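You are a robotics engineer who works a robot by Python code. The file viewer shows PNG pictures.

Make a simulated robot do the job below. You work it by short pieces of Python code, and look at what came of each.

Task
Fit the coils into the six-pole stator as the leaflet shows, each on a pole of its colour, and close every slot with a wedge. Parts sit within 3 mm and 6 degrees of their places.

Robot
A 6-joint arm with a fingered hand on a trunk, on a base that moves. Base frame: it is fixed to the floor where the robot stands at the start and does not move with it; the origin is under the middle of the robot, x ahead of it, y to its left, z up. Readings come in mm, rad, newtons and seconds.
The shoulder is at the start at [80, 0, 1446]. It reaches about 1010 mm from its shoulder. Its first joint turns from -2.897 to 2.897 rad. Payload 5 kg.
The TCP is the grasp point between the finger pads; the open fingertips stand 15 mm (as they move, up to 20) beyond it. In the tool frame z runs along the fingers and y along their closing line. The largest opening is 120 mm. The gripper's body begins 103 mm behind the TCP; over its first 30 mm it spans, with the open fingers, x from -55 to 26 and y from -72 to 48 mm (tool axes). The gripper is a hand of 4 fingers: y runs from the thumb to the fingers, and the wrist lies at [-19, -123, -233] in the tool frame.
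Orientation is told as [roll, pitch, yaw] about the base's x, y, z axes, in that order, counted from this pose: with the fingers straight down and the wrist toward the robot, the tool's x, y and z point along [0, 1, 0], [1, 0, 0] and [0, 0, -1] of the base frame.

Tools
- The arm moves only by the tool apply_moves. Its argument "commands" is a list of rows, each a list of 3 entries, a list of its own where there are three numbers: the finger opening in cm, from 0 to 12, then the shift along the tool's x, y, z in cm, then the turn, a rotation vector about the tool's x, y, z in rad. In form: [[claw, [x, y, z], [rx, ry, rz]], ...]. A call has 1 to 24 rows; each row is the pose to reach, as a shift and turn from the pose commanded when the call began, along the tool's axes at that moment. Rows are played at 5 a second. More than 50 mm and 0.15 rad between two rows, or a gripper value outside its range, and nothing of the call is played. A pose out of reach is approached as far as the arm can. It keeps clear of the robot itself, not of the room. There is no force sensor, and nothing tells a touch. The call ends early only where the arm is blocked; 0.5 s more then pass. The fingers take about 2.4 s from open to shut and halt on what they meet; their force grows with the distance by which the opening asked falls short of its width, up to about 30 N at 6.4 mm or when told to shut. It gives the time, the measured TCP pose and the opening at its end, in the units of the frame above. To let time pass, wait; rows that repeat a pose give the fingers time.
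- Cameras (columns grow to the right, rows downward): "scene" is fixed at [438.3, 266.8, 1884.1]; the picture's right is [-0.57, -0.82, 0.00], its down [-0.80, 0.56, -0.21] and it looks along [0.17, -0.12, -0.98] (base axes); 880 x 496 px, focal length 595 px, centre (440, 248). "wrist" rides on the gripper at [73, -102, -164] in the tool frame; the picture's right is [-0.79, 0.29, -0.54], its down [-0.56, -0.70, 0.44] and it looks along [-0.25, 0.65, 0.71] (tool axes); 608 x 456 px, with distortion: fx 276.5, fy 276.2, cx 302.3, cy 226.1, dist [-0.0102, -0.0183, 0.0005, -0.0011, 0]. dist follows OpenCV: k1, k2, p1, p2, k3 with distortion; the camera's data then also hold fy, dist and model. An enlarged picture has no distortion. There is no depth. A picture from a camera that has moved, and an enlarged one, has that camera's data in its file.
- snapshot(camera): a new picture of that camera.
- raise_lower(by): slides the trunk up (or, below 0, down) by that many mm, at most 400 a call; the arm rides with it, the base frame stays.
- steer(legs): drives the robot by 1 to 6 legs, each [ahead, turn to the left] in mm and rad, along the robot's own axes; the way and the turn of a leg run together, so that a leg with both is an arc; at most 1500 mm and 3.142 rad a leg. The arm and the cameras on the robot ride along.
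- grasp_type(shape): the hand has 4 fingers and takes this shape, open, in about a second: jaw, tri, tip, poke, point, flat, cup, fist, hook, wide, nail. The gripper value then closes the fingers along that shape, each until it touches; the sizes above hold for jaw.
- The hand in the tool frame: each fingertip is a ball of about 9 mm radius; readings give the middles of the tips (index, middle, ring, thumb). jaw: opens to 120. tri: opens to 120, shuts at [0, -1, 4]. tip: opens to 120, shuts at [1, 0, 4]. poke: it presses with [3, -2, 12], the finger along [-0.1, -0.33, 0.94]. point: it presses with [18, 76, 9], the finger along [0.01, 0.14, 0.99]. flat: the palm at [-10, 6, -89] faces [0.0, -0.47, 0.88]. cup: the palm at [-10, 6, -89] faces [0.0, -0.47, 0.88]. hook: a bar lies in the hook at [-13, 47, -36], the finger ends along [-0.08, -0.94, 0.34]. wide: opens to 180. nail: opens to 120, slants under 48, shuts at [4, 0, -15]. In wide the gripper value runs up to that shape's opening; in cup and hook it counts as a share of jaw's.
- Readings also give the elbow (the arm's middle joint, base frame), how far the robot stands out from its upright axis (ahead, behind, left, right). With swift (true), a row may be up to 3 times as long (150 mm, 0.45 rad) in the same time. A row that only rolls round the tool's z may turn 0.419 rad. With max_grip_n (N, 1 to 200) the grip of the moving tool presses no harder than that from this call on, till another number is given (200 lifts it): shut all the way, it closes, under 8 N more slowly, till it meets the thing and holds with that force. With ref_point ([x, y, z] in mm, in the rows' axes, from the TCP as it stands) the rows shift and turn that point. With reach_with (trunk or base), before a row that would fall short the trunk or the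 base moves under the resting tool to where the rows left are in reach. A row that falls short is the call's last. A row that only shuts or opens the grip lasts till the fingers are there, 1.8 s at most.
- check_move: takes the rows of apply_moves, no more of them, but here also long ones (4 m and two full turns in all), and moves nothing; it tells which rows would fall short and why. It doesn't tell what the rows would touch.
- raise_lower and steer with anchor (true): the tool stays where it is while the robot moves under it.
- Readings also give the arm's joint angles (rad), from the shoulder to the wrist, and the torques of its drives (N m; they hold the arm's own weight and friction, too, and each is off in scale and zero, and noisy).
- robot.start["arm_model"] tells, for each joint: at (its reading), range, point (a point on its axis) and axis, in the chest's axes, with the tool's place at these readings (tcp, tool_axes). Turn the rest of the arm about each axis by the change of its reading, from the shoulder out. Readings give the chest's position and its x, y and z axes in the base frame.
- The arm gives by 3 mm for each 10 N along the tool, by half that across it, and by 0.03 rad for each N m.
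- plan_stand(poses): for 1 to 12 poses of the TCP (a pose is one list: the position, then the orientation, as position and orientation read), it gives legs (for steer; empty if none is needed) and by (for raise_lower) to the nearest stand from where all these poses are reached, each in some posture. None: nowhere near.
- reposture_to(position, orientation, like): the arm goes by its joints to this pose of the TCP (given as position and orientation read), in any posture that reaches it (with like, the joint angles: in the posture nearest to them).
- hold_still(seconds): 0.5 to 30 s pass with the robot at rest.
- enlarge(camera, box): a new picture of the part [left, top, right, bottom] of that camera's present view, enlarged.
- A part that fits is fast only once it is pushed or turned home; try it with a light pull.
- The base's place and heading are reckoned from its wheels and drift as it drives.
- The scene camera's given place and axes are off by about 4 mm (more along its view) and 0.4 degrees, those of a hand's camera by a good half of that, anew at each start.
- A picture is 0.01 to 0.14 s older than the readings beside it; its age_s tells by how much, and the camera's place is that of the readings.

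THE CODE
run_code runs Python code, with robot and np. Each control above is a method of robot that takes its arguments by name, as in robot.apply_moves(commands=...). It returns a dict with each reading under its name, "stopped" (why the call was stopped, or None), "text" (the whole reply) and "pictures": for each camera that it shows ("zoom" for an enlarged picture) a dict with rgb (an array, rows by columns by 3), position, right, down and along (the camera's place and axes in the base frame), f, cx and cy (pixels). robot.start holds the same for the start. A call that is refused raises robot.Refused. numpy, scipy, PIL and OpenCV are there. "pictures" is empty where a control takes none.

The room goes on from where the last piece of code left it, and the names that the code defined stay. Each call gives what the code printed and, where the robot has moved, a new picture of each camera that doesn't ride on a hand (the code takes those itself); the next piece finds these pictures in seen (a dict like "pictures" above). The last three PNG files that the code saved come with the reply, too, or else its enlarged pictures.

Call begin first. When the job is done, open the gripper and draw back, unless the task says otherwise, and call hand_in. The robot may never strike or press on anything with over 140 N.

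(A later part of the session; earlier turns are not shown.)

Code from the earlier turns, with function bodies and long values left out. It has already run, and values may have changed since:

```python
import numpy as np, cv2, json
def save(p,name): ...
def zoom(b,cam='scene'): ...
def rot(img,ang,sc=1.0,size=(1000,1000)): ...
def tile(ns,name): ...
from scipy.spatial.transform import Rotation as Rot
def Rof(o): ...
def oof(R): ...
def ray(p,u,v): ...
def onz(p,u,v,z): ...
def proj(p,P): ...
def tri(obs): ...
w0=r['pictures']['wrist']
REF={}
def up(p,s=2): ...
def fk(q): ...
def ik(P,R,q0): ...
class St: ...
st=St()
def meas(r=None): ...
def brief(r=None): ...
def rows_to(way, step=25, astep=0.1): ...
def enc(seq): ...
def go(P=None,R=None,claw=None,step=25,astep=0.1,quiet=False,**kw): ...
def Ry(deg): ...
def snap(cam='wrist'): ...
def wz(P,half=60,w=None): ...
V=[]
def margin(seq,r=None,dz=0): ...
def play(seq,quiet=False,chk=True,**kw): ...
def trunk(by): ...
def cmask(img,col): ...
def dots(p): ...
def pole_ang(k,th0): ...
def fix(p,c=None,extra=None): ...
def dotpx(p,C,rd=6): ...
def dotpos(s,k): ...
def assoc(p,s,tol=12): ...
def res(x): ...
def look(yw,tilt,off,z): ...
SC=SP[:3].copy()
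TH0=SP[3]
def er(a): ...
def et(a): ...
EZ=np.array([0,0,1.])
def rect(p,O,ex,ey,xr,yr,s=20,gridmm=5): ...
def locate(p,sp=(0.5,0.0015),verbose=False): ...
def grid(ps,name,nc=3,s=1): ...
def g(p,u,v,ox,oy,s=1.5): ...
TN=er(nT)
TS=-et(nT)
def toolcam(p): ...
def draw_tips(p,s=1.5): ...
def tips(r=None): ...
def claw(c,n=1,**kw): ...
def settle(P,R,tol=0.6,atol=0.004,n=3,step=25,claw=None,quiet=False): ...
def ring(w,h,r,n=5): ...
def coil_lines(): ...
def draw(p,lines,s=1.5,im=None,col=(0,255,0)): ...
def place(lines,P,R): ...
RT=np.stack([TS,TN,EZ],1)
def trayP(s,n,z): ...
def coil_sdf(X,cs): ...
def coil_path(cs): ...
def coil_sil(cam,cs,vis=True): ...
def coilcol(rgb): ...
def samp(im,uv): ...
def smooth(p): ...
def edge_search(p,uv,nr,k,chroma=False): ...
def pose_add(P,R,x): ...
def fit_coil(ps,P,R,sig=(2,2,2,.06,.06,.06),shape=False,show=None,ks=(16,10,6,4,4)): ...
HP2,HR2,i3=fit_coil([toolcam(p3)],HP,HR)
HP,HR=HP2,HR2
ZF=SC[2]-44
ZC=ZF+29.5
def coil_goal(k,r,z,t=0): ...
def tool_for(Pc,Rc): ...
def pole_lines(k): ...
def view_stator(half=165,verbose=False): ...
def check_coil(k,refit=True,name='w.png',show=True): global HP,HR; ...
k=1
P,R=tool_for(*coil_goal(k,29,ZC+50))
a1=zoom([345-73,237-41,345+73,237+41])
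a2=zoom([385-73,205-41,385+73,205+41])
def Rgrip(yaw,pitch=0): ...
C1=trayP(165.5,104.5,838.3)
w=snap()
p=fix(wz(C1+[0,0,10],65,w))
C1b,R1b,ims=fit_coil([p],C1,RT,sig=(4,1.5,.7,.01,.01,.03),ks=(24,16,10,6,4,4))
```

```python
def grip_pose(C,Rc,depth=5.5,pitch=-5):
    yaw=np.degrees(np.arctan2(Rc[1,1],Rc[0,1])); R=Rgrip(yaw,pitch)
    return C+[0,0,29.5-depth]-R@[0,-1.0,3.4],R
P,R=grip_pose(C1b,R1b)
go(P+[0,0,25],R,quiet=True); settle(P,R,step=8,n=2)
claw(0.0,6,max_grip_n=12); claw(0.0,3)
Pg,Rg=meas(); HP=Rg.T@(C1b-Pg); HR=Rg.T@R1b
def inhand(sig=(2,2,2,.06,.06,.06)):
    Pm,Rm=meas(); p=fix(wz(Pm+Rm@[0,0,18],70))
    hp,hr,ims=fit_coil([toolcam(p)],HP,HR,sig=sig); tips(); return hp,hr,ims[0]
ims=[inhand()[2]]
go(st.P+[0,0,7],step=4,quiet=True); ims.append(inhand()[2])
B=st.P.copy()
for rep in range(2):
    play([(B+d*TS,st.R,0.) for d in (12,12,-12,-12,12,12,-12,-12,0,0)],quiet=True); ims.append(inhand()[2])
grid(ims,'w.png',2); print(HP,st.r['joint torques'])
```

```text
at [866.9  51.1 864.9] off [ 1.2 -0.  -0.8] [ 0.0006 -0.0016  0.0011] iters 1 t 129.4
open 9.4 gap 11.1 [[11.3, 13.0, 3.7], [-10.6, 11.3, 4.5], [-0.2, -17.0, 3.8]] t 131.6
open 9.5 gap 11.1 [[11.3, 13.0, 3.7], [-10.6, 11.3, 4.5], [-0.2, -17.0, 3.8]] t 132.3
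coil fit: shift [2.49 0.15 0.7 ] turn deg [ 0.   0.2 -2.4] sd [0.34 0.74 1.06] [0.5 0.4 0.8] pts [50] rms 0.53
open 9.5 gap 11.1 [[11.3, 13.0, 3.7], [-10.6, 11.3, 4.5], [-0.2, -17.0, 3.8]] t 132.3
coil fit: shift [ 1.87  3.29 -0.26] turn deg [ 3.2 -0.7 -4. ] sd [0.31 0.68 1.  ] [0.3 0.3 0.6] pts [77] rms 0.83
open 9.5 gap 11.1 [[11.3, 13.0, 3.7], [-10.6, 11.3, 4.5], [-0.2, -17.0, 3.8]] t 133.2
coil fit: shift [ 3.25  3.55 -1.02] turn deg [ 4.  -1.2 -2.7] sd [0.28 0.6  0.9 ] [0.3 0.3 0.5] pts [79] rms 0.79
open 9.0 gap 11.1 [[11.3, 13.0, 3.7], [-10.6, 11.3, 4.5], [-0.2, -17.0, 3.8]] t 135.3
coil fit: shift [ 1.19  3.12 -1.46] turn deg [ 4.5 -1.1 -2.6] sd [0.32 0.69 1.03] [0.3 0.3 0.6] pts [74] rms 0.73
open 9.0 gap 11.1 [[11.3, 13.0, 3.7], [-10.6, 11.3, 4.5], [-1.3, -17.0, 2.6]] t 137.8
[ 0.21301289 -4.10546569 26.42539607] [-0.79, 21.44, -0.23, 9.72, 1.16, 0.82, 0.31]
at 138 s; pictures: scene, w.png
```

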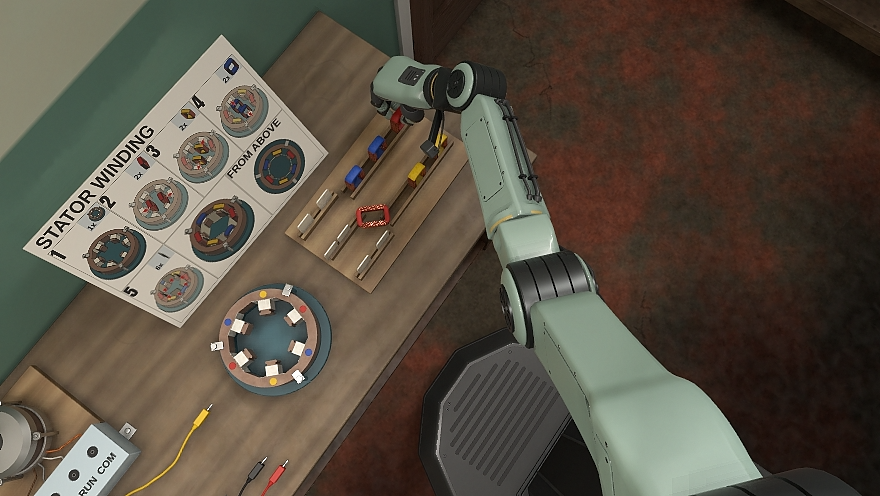

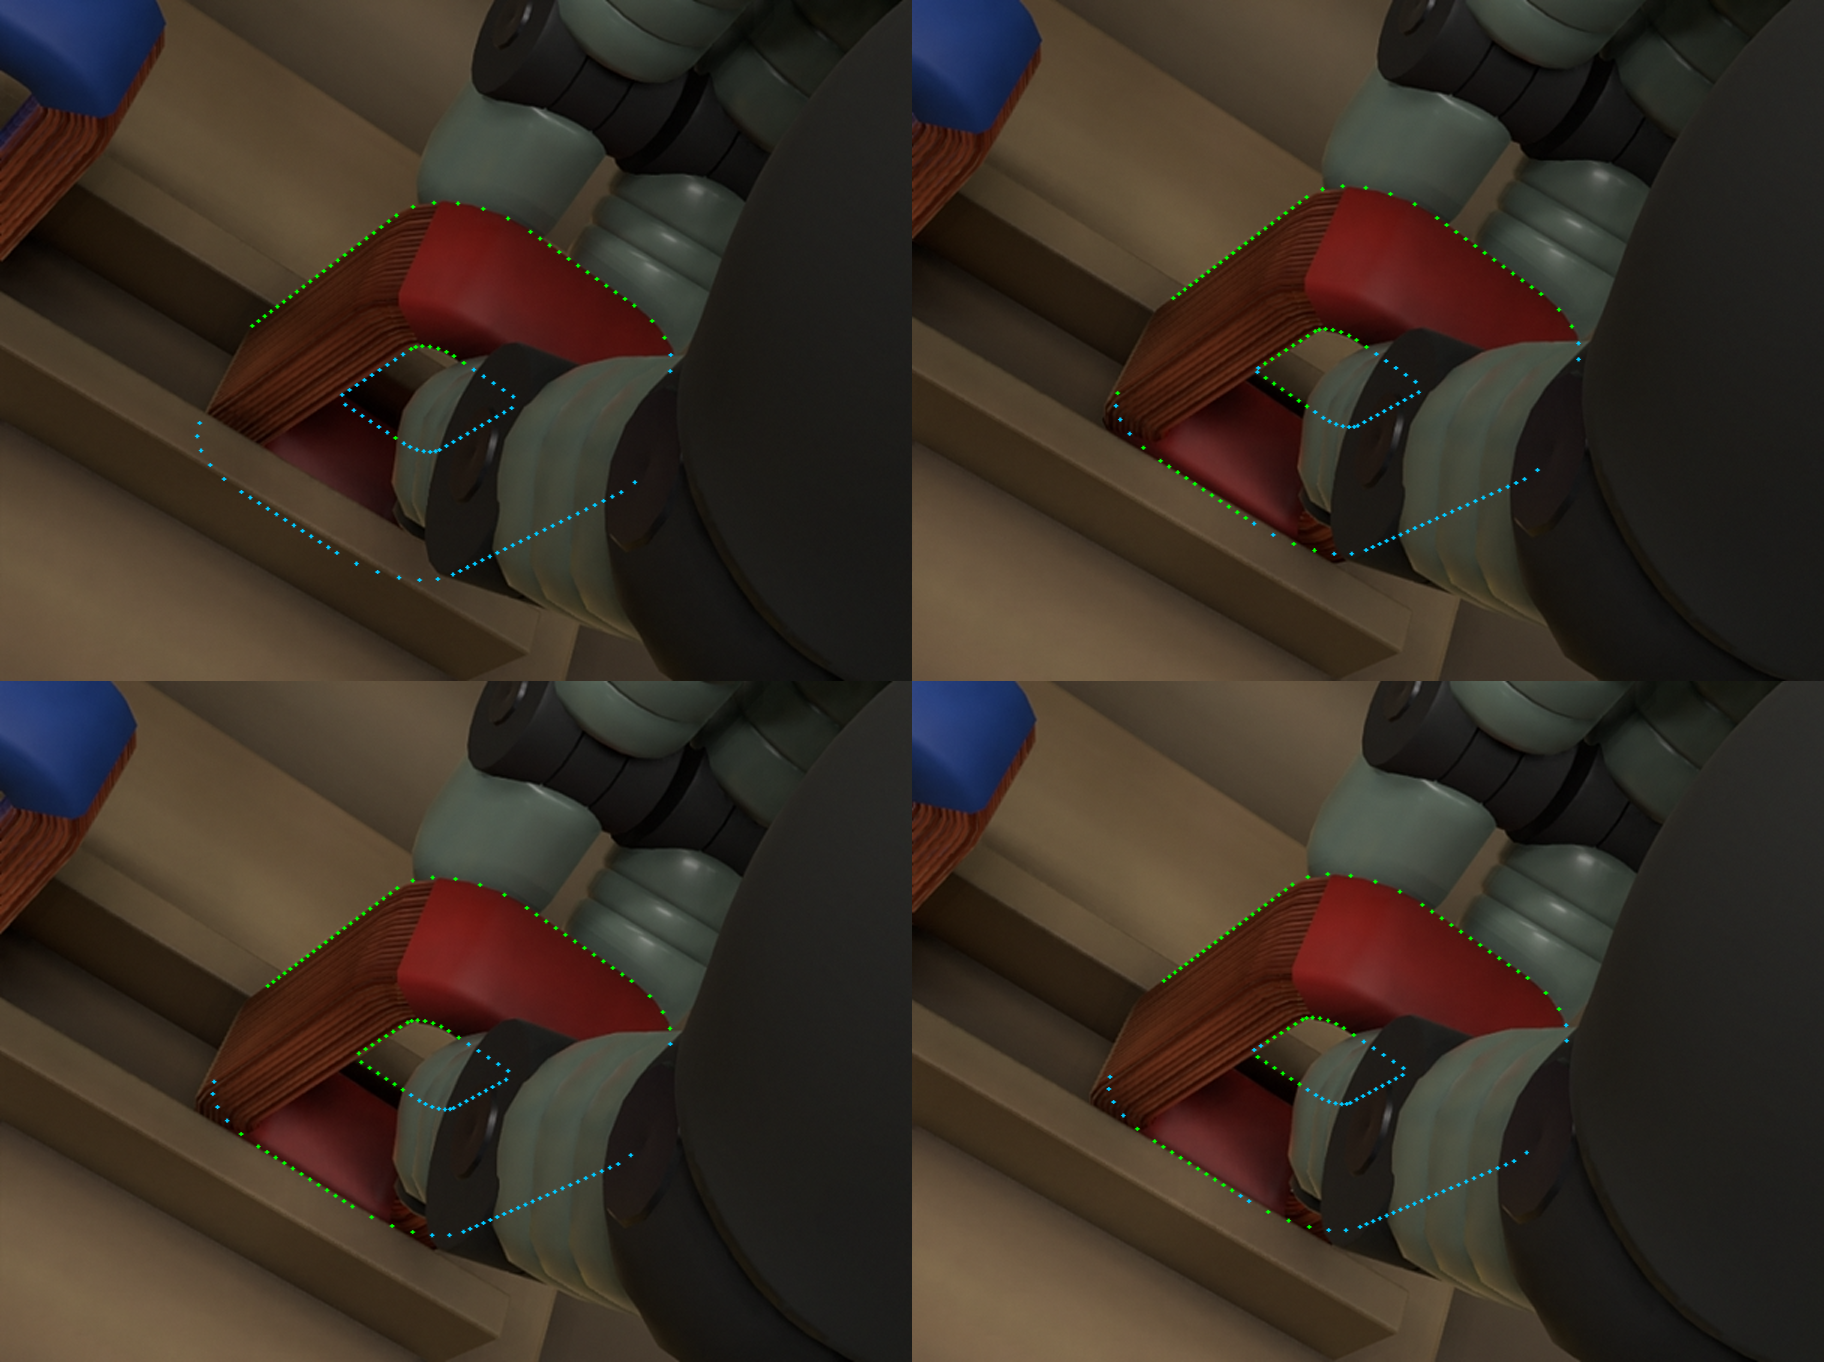

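```python
Ms=[]
for p in V:
    q=toolcam(p); Ms.append(np.r_[q['position'],q['right'],q['down'],q['along']])
Ms=np.array(Ms); M=np.median(Ms,0); print(M.round(4),Ms.std(0).round(4))
A=M[3:].reshape(3,3).T; U,_,Vt=np.linalg.svd(A); A=U@Vt
MOUNT0=dict(position=M[:3],right=A[:,0],down=A[:,1],along=A[:,2]); MOUNT=fix(MOUNT0)
MA=np.stack([MOUNT['right'],MOUNT['down'],MOUNT['along']],1)
def toolcam(p):
    q=dict(p); q.update({k:MOUNT[k] for k in('position','right','down','along')}); return q
def toolpose(q):
    """TCP pose that belongs to a corrected wrist picture"""
    R=np.stack([q['right'],q['down'],q['along']],1)@MA.T
    return q['position']-R@MOUNT['position'],R
WT=None
def tz(Pt,half=70):
    """enlarged wrist picture round a point given in the tool frame"""
    u,v=proj(toolcam(w0),np.array(Pt,float))[0]; u,v=round(u),round(v); hv=round(half*.75)
    p=robot.enlarge(camera='wrist',box=[u-half,v-hv,u+half,v+hv])['pictures']['zoom']; p['r']=st.r
    return fix(p)
def rest(n=3): play([(st.P,st.R,st.claw)]*n,quiet=True,chk=False)
def inhand(sig=(2,2,2,.06,.06,.06)):
    p=tz([0,0,18]); hp,hr,ims=fit_coil([toolcam(p)],HP,HR,sig=sig); tips(); st.p=p; return hp,hr,ims[0]
go(st.P+[0,0,12],step=4,quiet=True); rest()
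hp,hr,im=inhand(); ims=[im]; HP,HR=hp,hr; print(HP,HR.round(3))
B=st.P.copy(); RB=st.R.copy()
def Rz(d): return Rot.from_rotvec([0,0,np.radians(d)]).as_matrix()
play([(B+d*TS,RB,0.) for d in (12,12,-12,-12,12,12,-12,-12,0,0,0,0)],quiet=True); ims.append(inhand()[2])
play([(B,Rz(d)@RB,0.) for d in (4,8,4,0,-4,-8,-4,0,4,8,4,0,0,0)],quiet=True); ims.append(inhand()[2])
st.r=robot.hold_still(seconds=10); ims.append(inhand()[2])
grid(ims,'w.png',2)
```

```text
[  73.3632 -101.8647 -164.515    -0.7895    0.2876   -0.5424   -0.5597   -0.7004    0.4429   -0.2526    0.653     0.714 ] [0.9659 1.1555 0.9208 0.0007 0.0012 0.001  0.0009 0.0008 0.0013 0.0011 0.001  0.0009]
coil fit: shift [ 0.78  0.6  -0.36] turn deg [ 0.4  0.4 -2. ] sd [0.23 0.47 0.72] [0.3 0.3 0.5] pts [86] rms 0.63
open 9.0 gap 11.1 [[11.3, 13.0, 3.7], [-10.6, 11.3, 4.5], [-1.3, -17.0, 2.6]] t 139.6
[-0.56818335 -3.54507652 26.84074853] [[-0.999 -0.036 -0.01 ]
 [-0.037  0.996  0.08 ]
 [ 0.007  0.08  -0.997]]
coil fit: shift [ 0.07  0.12 -0.17] turn deg [-0.  0. -0.] sd [0.22 0.48 0.74] [0.3 0.3 0.5] pts [85] rms 0.62
open 9.0 gap 11.1 [[11.3, 13.0, 3.7], [-10.6, 11.3, 4.5], [-1.3, -17.0, 2.6]] t 142.2
coil fit: shift [ 0.09  0.02 -0.37] turn deg [-0.2 -0.2 -1.3] sd [0.24 0.5  0.77] [0.3 0.3 0.4] pts [84] rms 0.56
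open 9.7 gap 11.5 [[11.3, 13.0, 3.7], [-12.2, 12.4, 4.2], [-0.1, -16.8, 3.1]] t 146.1
coil fit: shift [-0.83  0.27 -0.75] turn deg [ 0.7  1.4 -1.2] sd [0.23 0.52 0.79] [0.3 0.3 0.5] pts [84] rms 0.60
open 8.8 gap 11.2 [[11.4, 12.9, 3.7], [-12.2, 11.7, 3.8], [0.1, -16.9, 4.4]] t 156.1
at 156 s; pictures: scene, w.png
```

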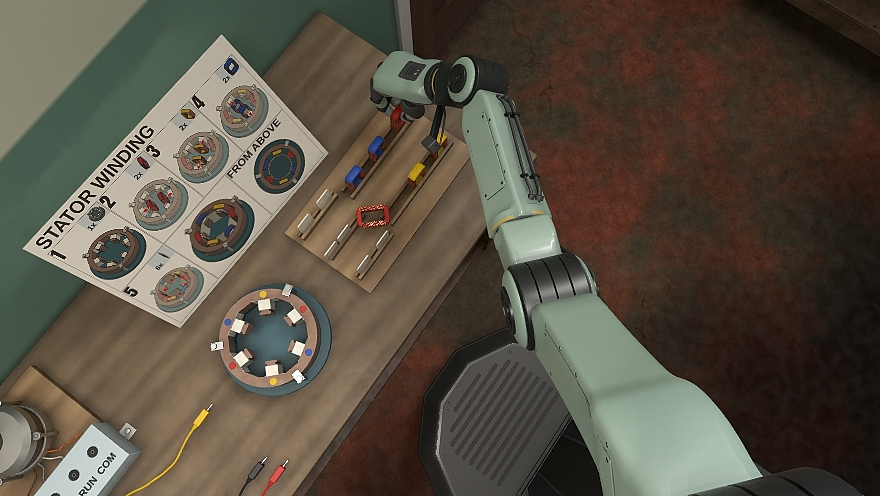

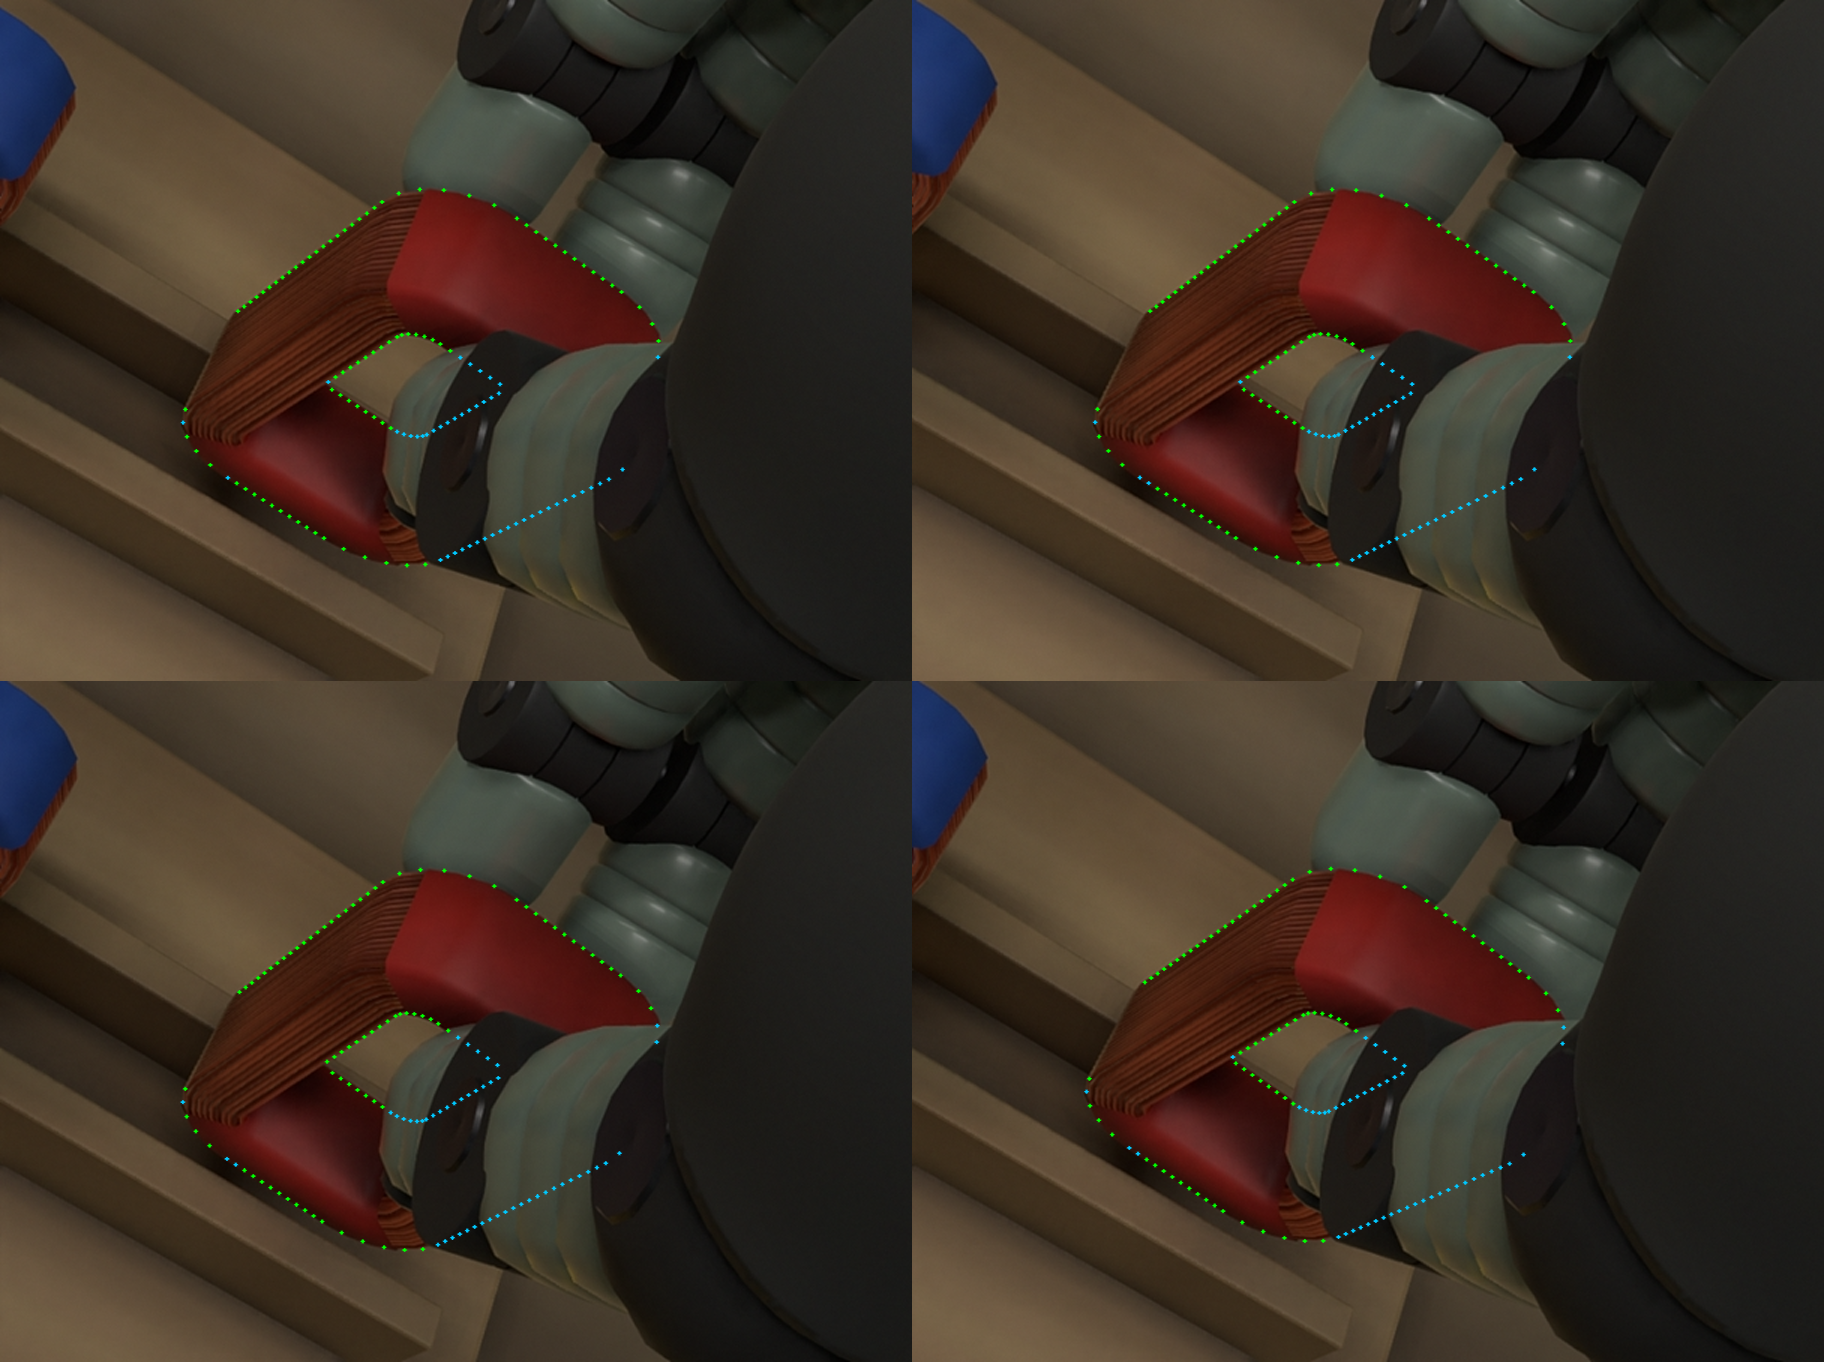

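```python
def cam_by_dots(verbose=True,half=165):
    w=snap(); big=wz(SC,half,w); e=locate(big,sp=(1.0,0.002),verbose=verbose)
    q=fix(fix(big),e); st.big=q; return q
def withcam(p,q):
    o=dict(p); o.update({k:q[k] for k in('position','right','down','along')}); return o
def check_coil(k,name='w.png',show=True,sig=(1,1,1,.025,.025,.025)):
    global HP,HR
    q=cam_by_dots(); z=tz([0,0,18]); qe=withcam(z,q)
    hp,hr,ims=fit_coil([toolcam(z)],HP,HR,sig=sig,ks=(12,8,5,4))
    Pm,Rm=toolpose(qe); Pc=Pm+Rm@hp; Rc=Rm@hr
    a=pole_ang(k,TH0); d=Pc-SC; _,Rg=coil_goal(k,0,0)
    rv=Rot.from_matrix(Rc@Rg.T).as_rotvec()
    print('coil r %.1f t %.1f z %.1f (over floor) | tilt(t) %.1f roll(r) %.1f yaw %.1f deg'%(d@er(a),d@et(a),Pc[2]-ZC,*np.degrees([rv@et(a),rv@er(a),rv[2]])),'| tool vis-cmd',(Pm-st.P).round(1),'open',st.r['opening'])
    im=draw(qe,pole_lines(k),im=ims[0],col=(255,0,255))
    if show: grid([im,up(q,1.5)],name,2)
    st.hp,st.hr=hp,hr; st.Pv,st.Rv=Pm,Rm
    return Pc,Rc,im
HP,HR=inhand()[:2]
go([st.P[0],st.P[1],940],step=12,quiet=True); tips()
k=1
P,R=tool_for(*coil_goal(k,29,ZC+72)); go(P,R,step=20,astep=.06); tips()
assert st.r['opening']>5
P,R=tool_for(*coil_goal(k,29,ZC+48)); go(P,R,step=10); rest()
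Pc,Rc,_=check_coil(k)
```

```text
coil fit: shift [-0.83  0.27 -0.75] turn deg [ 0.7  1.4 -1.2] sd [0.23 0.51 0.78] [0.3 0.3 0.5] pts [83] rms 0.60
open 8.8 gap 11.2 [[11.4, 12.9, 3.7], [-12.2, 11.7, 3.8], [0.1, -16.9, 4.4]] t 156.1
open 8.0 gap 11.5 [[10.8, 13.2, 4.8], [-11.6, 12.0, 4.9], [0.1, -16.9, 4.4]] t 157.5
t 163.6 pos [659.1, 493.0, 943.4] ori [-0.036, -0.067, 1.714] open 8.0 err [ 0.6 -0.4  2.7] [ 0.0016 -0.0014  0.0007] stopped None
open 8.0 gap 11.5 [[10.8, 13.2, 4.8], [-11.6, 12.0, 4.9], [0.1, -16.9, 4.4]] t 163.6
t 164.6 pos [657.2, 493.7, 916.5] ori [-0.035, -0.07, 1.714] open 8.0 err [-1.3  0.3 -0.2] [0.0044 0.     0.0008] stopped None
dots [5, 2, 3] e [-1.0656 -0.1321  0.1679 -0.     -0.0003  0.0019] res [0.09 0.07 0.  ]
coil fit: shift [ 0.39 -0.32  0.19] turn deg [-0.5 -1.1  0.5] sd [0.21 0.39 0.62] [0.2 0.5 0.4] pts [74] rms 0.71
coil r 28.4 t -0.2 z 49.3 (over floor) | tilt(t) 0.2 roll(r) -1.1 yaw 0.5 deg | tool vis-cmd [-0.2 -0.4  1.1] open 8.0
at 165 s; pictures: scene, w.png
```

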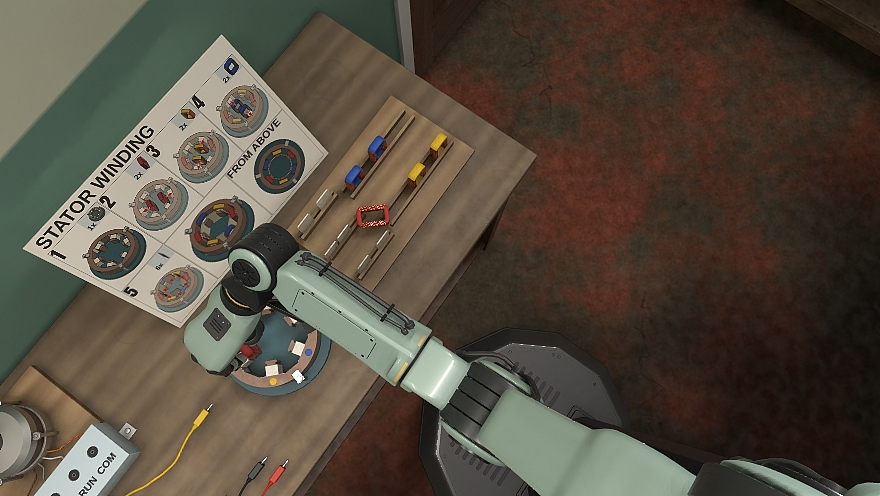

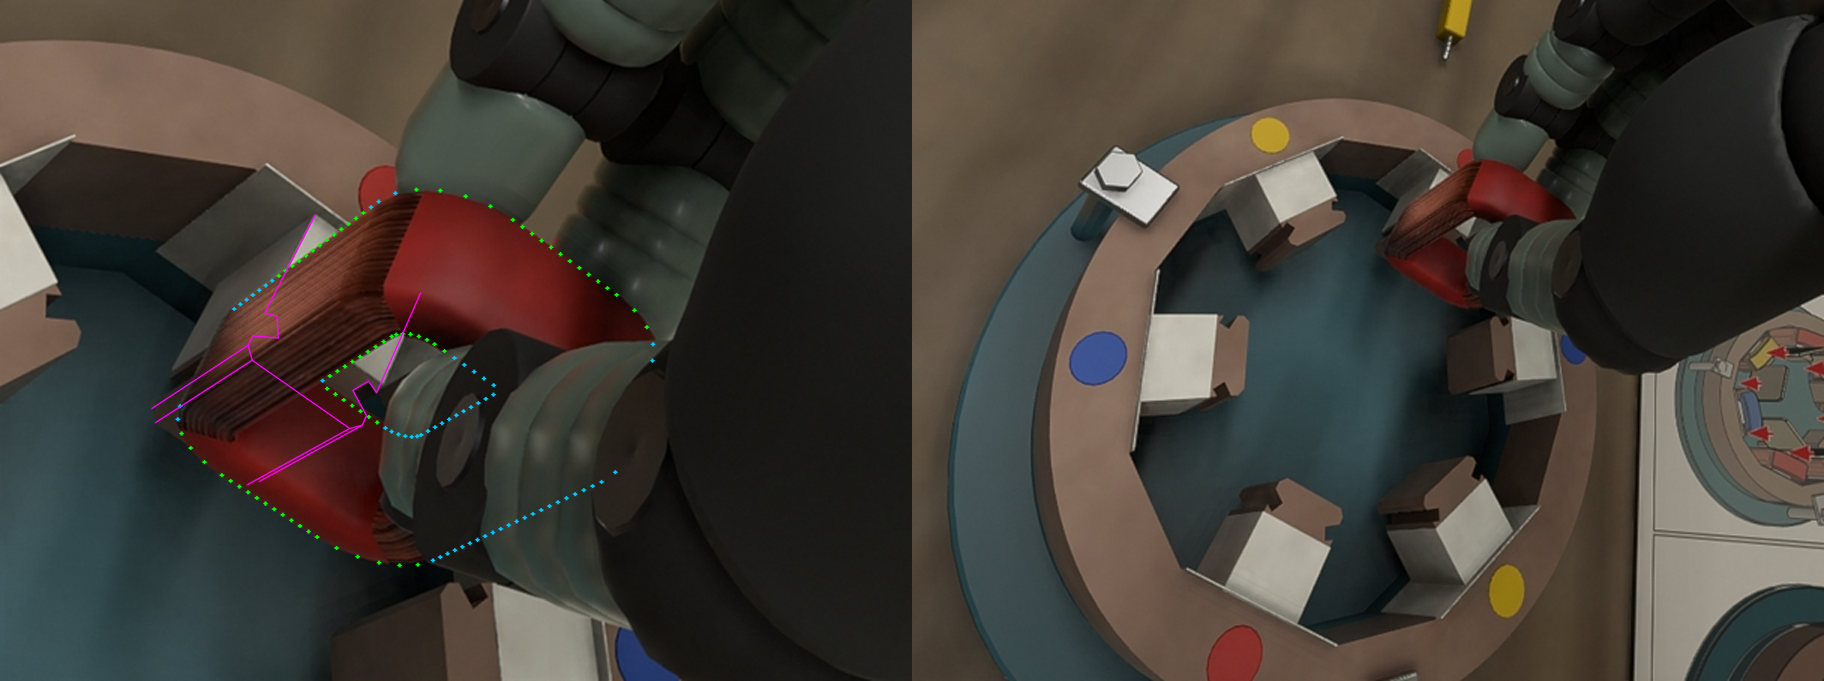

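```python
def carry(Pc,Rc,Pg,Rg,step=8,gain=1.0,n=2):
    D=Rg@Rc.T
    go(Pg+D@(st.P-Pc),D@st.R,step=step,astep=.04,quiet=True); rest(n)
HP,HR=st.hp,st.hr
carry(Pc,Rc,*coil_goal(k,30,ZC+4))
Pc,Rc,_=check_coil(k)
```

```text
dots [5, 2, 3] e [ 0.1813  0.384   0.0035  0.0011 -0.0001  0.    ] res [0.09 0.19 0.17]
coil fit: shift [-0.17 -0.2   0.22] turn deg [-0.1  0.5  0.6] sd [0.21 0.47 0.71] [0.3 0.4 0.5] pts [66] rms 0.56
coil r 29.7 t -0.7 z 3.1 (over floor) | tilt(t) 0.5 roll(r) 0.3 yaw 1.1 deg | tool vis-cmd [ 0.6 -0.3  0. ] open 8.0
at 167 s; pictures: scene, w.png
```

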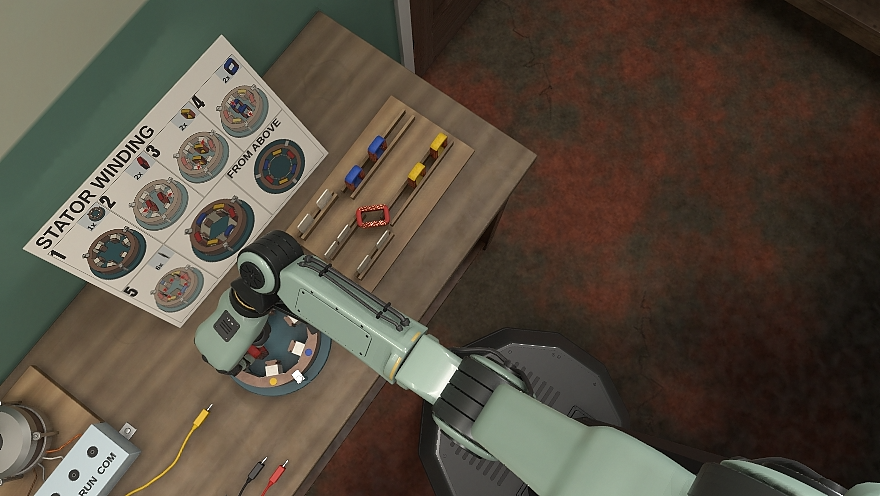

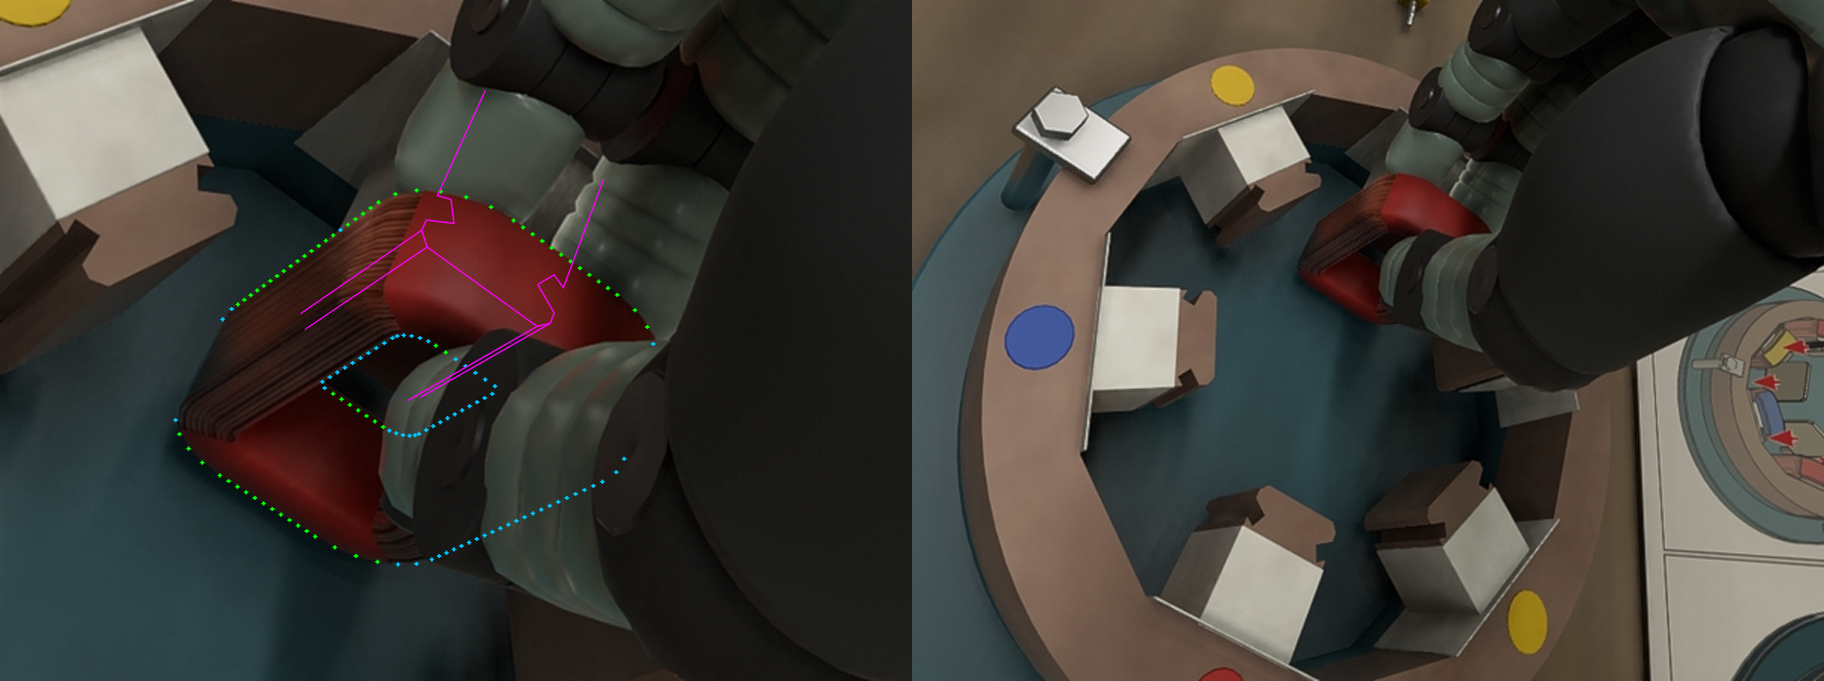

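```python
HP,HR=st.hp,st.hr
carry(Pc,Rc,*coil_goal(k,32,ZC+3.8),step=3)
go(st.P+6*er(pole_ang(k,TH0)),step=2,quiet=True); rest(2)
Pc,Rc,_=check_coil(k)
```

```text
dots [2, 3] e [-0.1088 -0.6006  0.396   0.0001  0.0002  0.0004] res [0.05 0.05]
coil fit: shift [-0.07 -0.24 -0.34] turn deg [-0.9 -0.2 -0.6] sd [0.3  0.44 0.68] [0.3 0.7 0.4] pts [57] rms 0.65
coil r 38.6 t 0.4 z 4.8 (over floor) | tilt(t) 0.5 roll(r) -0.2 yaw -0.6 deg | tool vis-cmd [0.1 0.2 1.3] open 8.0
at 170 s; pictures: scene, w.png
```

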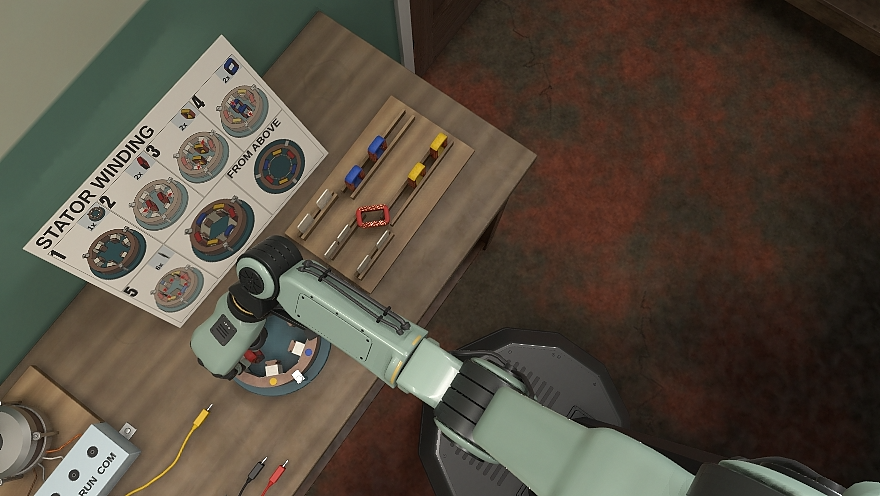

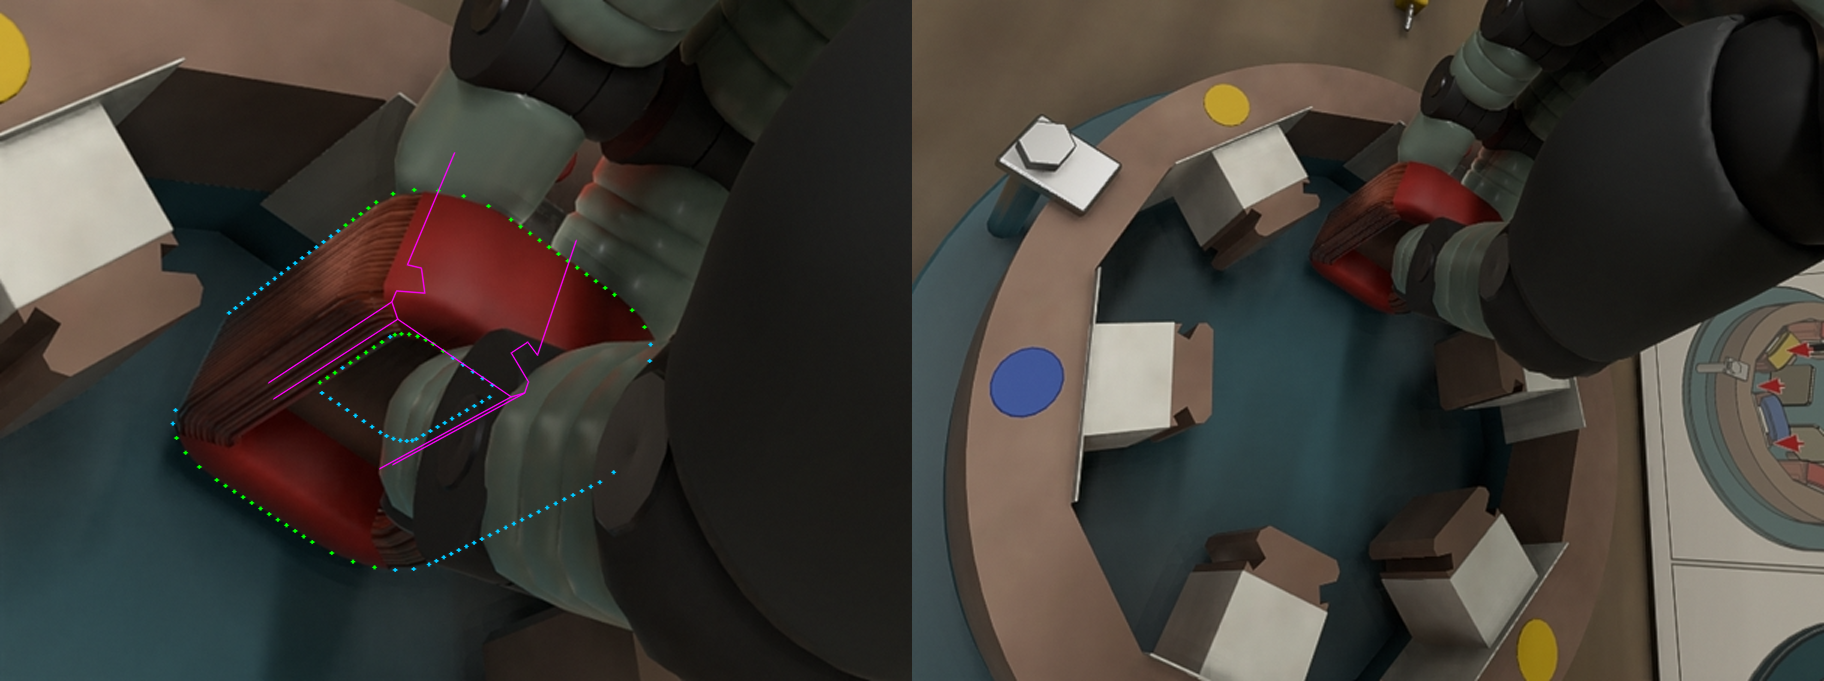

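```python
HP,HR=st.hp,st.hr
a=pole_ang(k,TH0)
go(st.P+11*er(a)-0.5*EZ,step=2.5,quiet=True); rest(2)
Pc,Rc,im1=check_coil(k,show=False)
HP,HR=st.hp,st.hr
if (Pc-SC)@er(a)>47.5:
    go(st.P+(57.5-(Pc-SC)@er(a))*er(a),step=2,quiet=True); rest(2)
    Pc,Rc,im2=check_coil(k,show=False); grid([im1,im2],'w.png',2)
else: grid([im1],'w.png',1)
```

```text
dots [2, 3] e [-0.0217  0.6526 -0.1274 -0.001   0.0004  0.0005] res [0.12 0.07]
coil fit: shift [0.51 0.08 0.37] turn deg [ 1.  -0.7 -0. ] sd [0.21 0.44 0.65] [0.2 0.5 0.4] pts [56] rms 0.49
coil r 49.8 t 0.4 z 4.8 (over floor) | tilt(t) -0.4 roll(r) -0.9 yaw -0.6 deg | tool vis-cmd [-0.4  0.4  1.5] open 8.5
dots [2, 3, 0] e [ 0.6983 -0.9213 -0.4739  0.0006  0.0003 -0.0002] res [0.07 0.03 0.02]
coil fit: shift [-0.1  -0.01 -0.25] turn deg [-0.5  0.4 -0.7] sd [0.22 0.51 0.73] [0.4 0.4 0.6] pts [58] rms 0.73
coil r 57.2 t 0.2 z 4.7 (over floor) | tilt(t) 0.1 roll(r) -0.5 yaw -1.4 deg | tool vis-cmd [-0.1  0.1  1.6] open 8.5
at 173 s; pictures: scene, w.png
```

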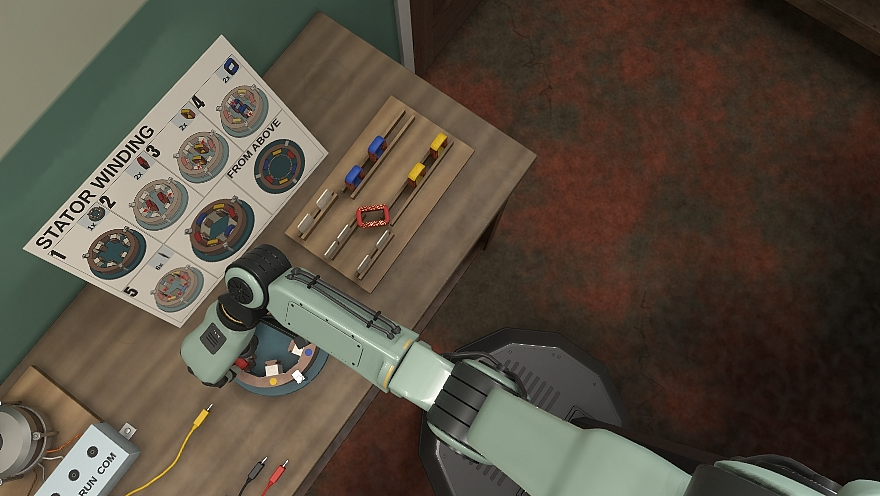

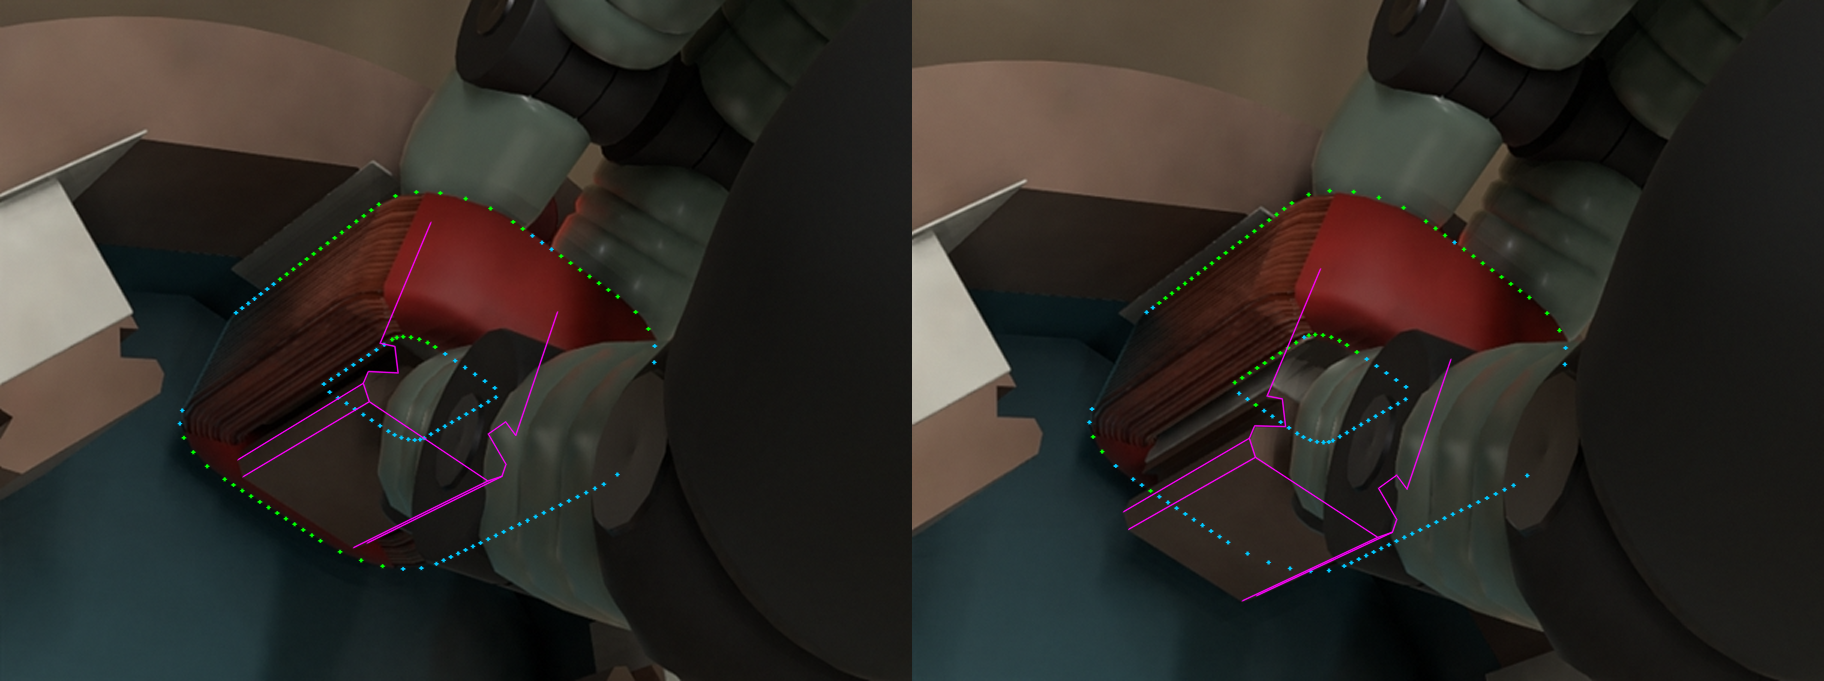

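```python
HP,HR=st.hp,st.hr
go(st.P+0.7*er(a)-3.8*EZ,step=1.5,quiet=True); rest(2)
Pc,Rc,im1=check_coil(k,show=False)
claw(2.4,5)
go(st.P+[0,0,35],step=7,quiet=True); rest(2)
def check_placed(k,q=None,half=60):
    q=q or cam_by_dots(); Pg,Rg=coil_goal(k,58,ZC)
    z=withcam(wz(Pg+[0,0,8],half),q)
    Pc,Rc,ims=fit_coil([z],Pg,Rg,sig=(1.5,2.5,.7,.03,.02,.05),ks=(14,8,5,4))
    a=pole_ang(k,TH0); d=Pc-SC; rv=Rot.from_matrix(Rc@Rg.T).as_rotvec()
    print('pole',k,'coil r %.1f t %.1f z %.1f | tilt %.1f roll %.1f yaw %.1f'%(d@er(a),d@et(a),Pc[2]-ZC,*np.degrees([rv@et(a),rv@er(a),rv[2]])))
    return draw(z,pole_lines(k),im=ims[0],col=(255,0,255))
go(SC+st.R@[-30,10,0]+[0,0,70],quiet=True); rest(2)
im2=check_placed(k); grid([im1,im2],'w.png',2)
```

```text
dots [2, 3, 0] e [-0.2934  0.2714  0.5691  0.0003 -0.0003 -0.0008] res [0.09 0.02 0.08]
coil fit: shift [-0.11  0.04  0.11] turn deg [0.4 0.5 0.5] sd [0.21 0.52 0.72] [0.4 0.4 0.6] pts [56] rms 0.70
coil r 57.7 t 0.0 z 2.9 (over floor) | tilt(t) -0.2 roll(r) -0.1 yaw -0.8 deg | tool vis-cmd [ 0.2 -0.   3.5] open 8.5
open 24.1 gap 25.6 [[10.9, 21.3, 5.1], [-10.3, 20.7, 5.1], [0.4, -22.6, 3.5]] t 177.2
dots [4, 5, 2, 3] e [ 0.3081 -0.3216 -1.2021  0.0009 -0.      0.0003] res [0.12 0.09 0.21 0.1 ]
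coil fit: shift [ 0.05 -0.85 -0.26] turn deg [ 0.4 -0.2 -0.8] sd [0.17 0.38 0.55] [0.3 0.5 0.5] pts [60] rms 0.72
pole 1 coil r 57.1 t -0.1 z -0.3 | tilt -0.4 roll -0.2 yaw -0.8
at 181 s; pictures: scene, w.png
```

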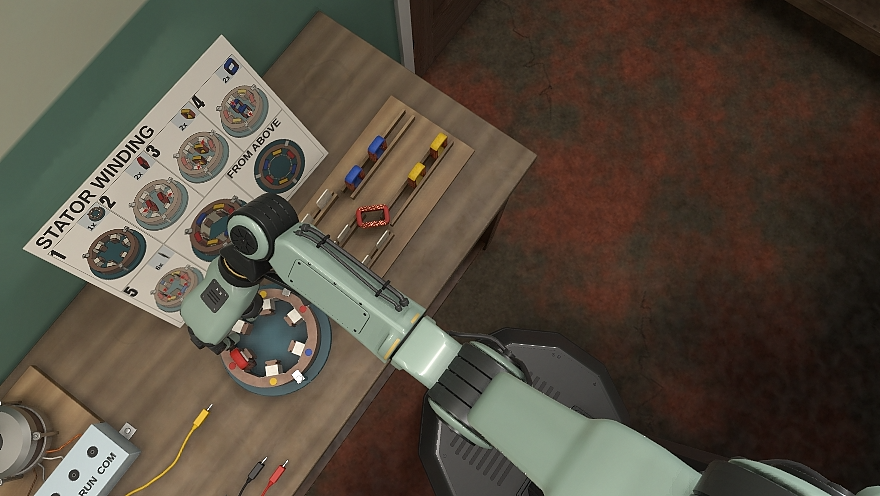

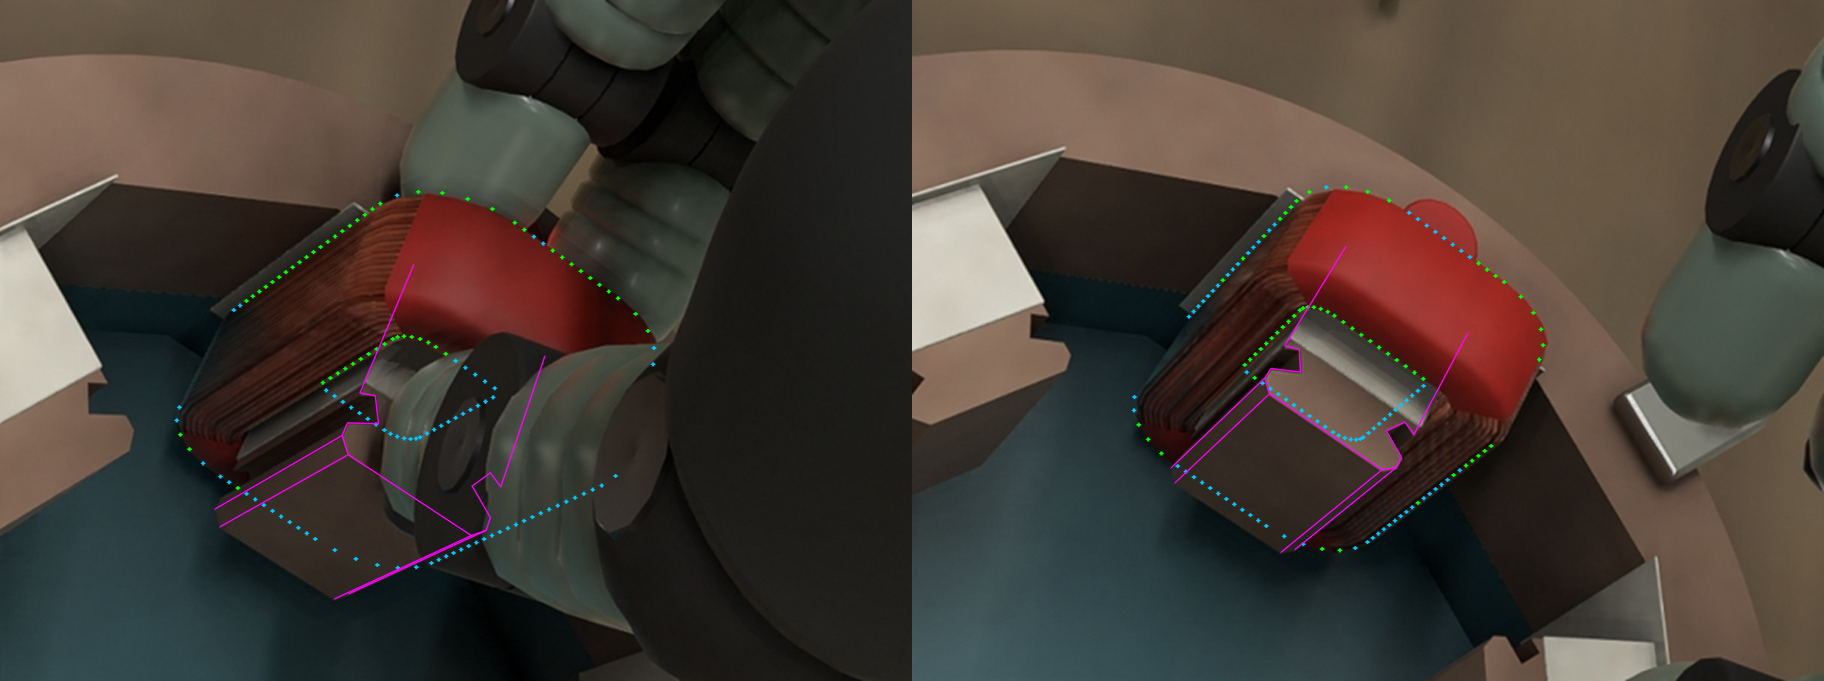

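```python
go([st.P[0],st.P[1],950],quiet=True)
CF=trayP(-8,38,831)
u=er(np.radians(61)); RF=np.stack([np.cross(EZ,u),EZ,u],1)
FV=[]
for yw in (61,10):
    R=Ry(yw); go(CF+R@[-35,-5,0]+[0,0,85],R,quiet=True); rest(3); FV.append(fix(wz(CF,70)))
grid([draw(p,place(coil_lines(),CF,RF)) for p in FV],'w.png',2)
```

```text
at 188 s; pictures: scene, w.png
```

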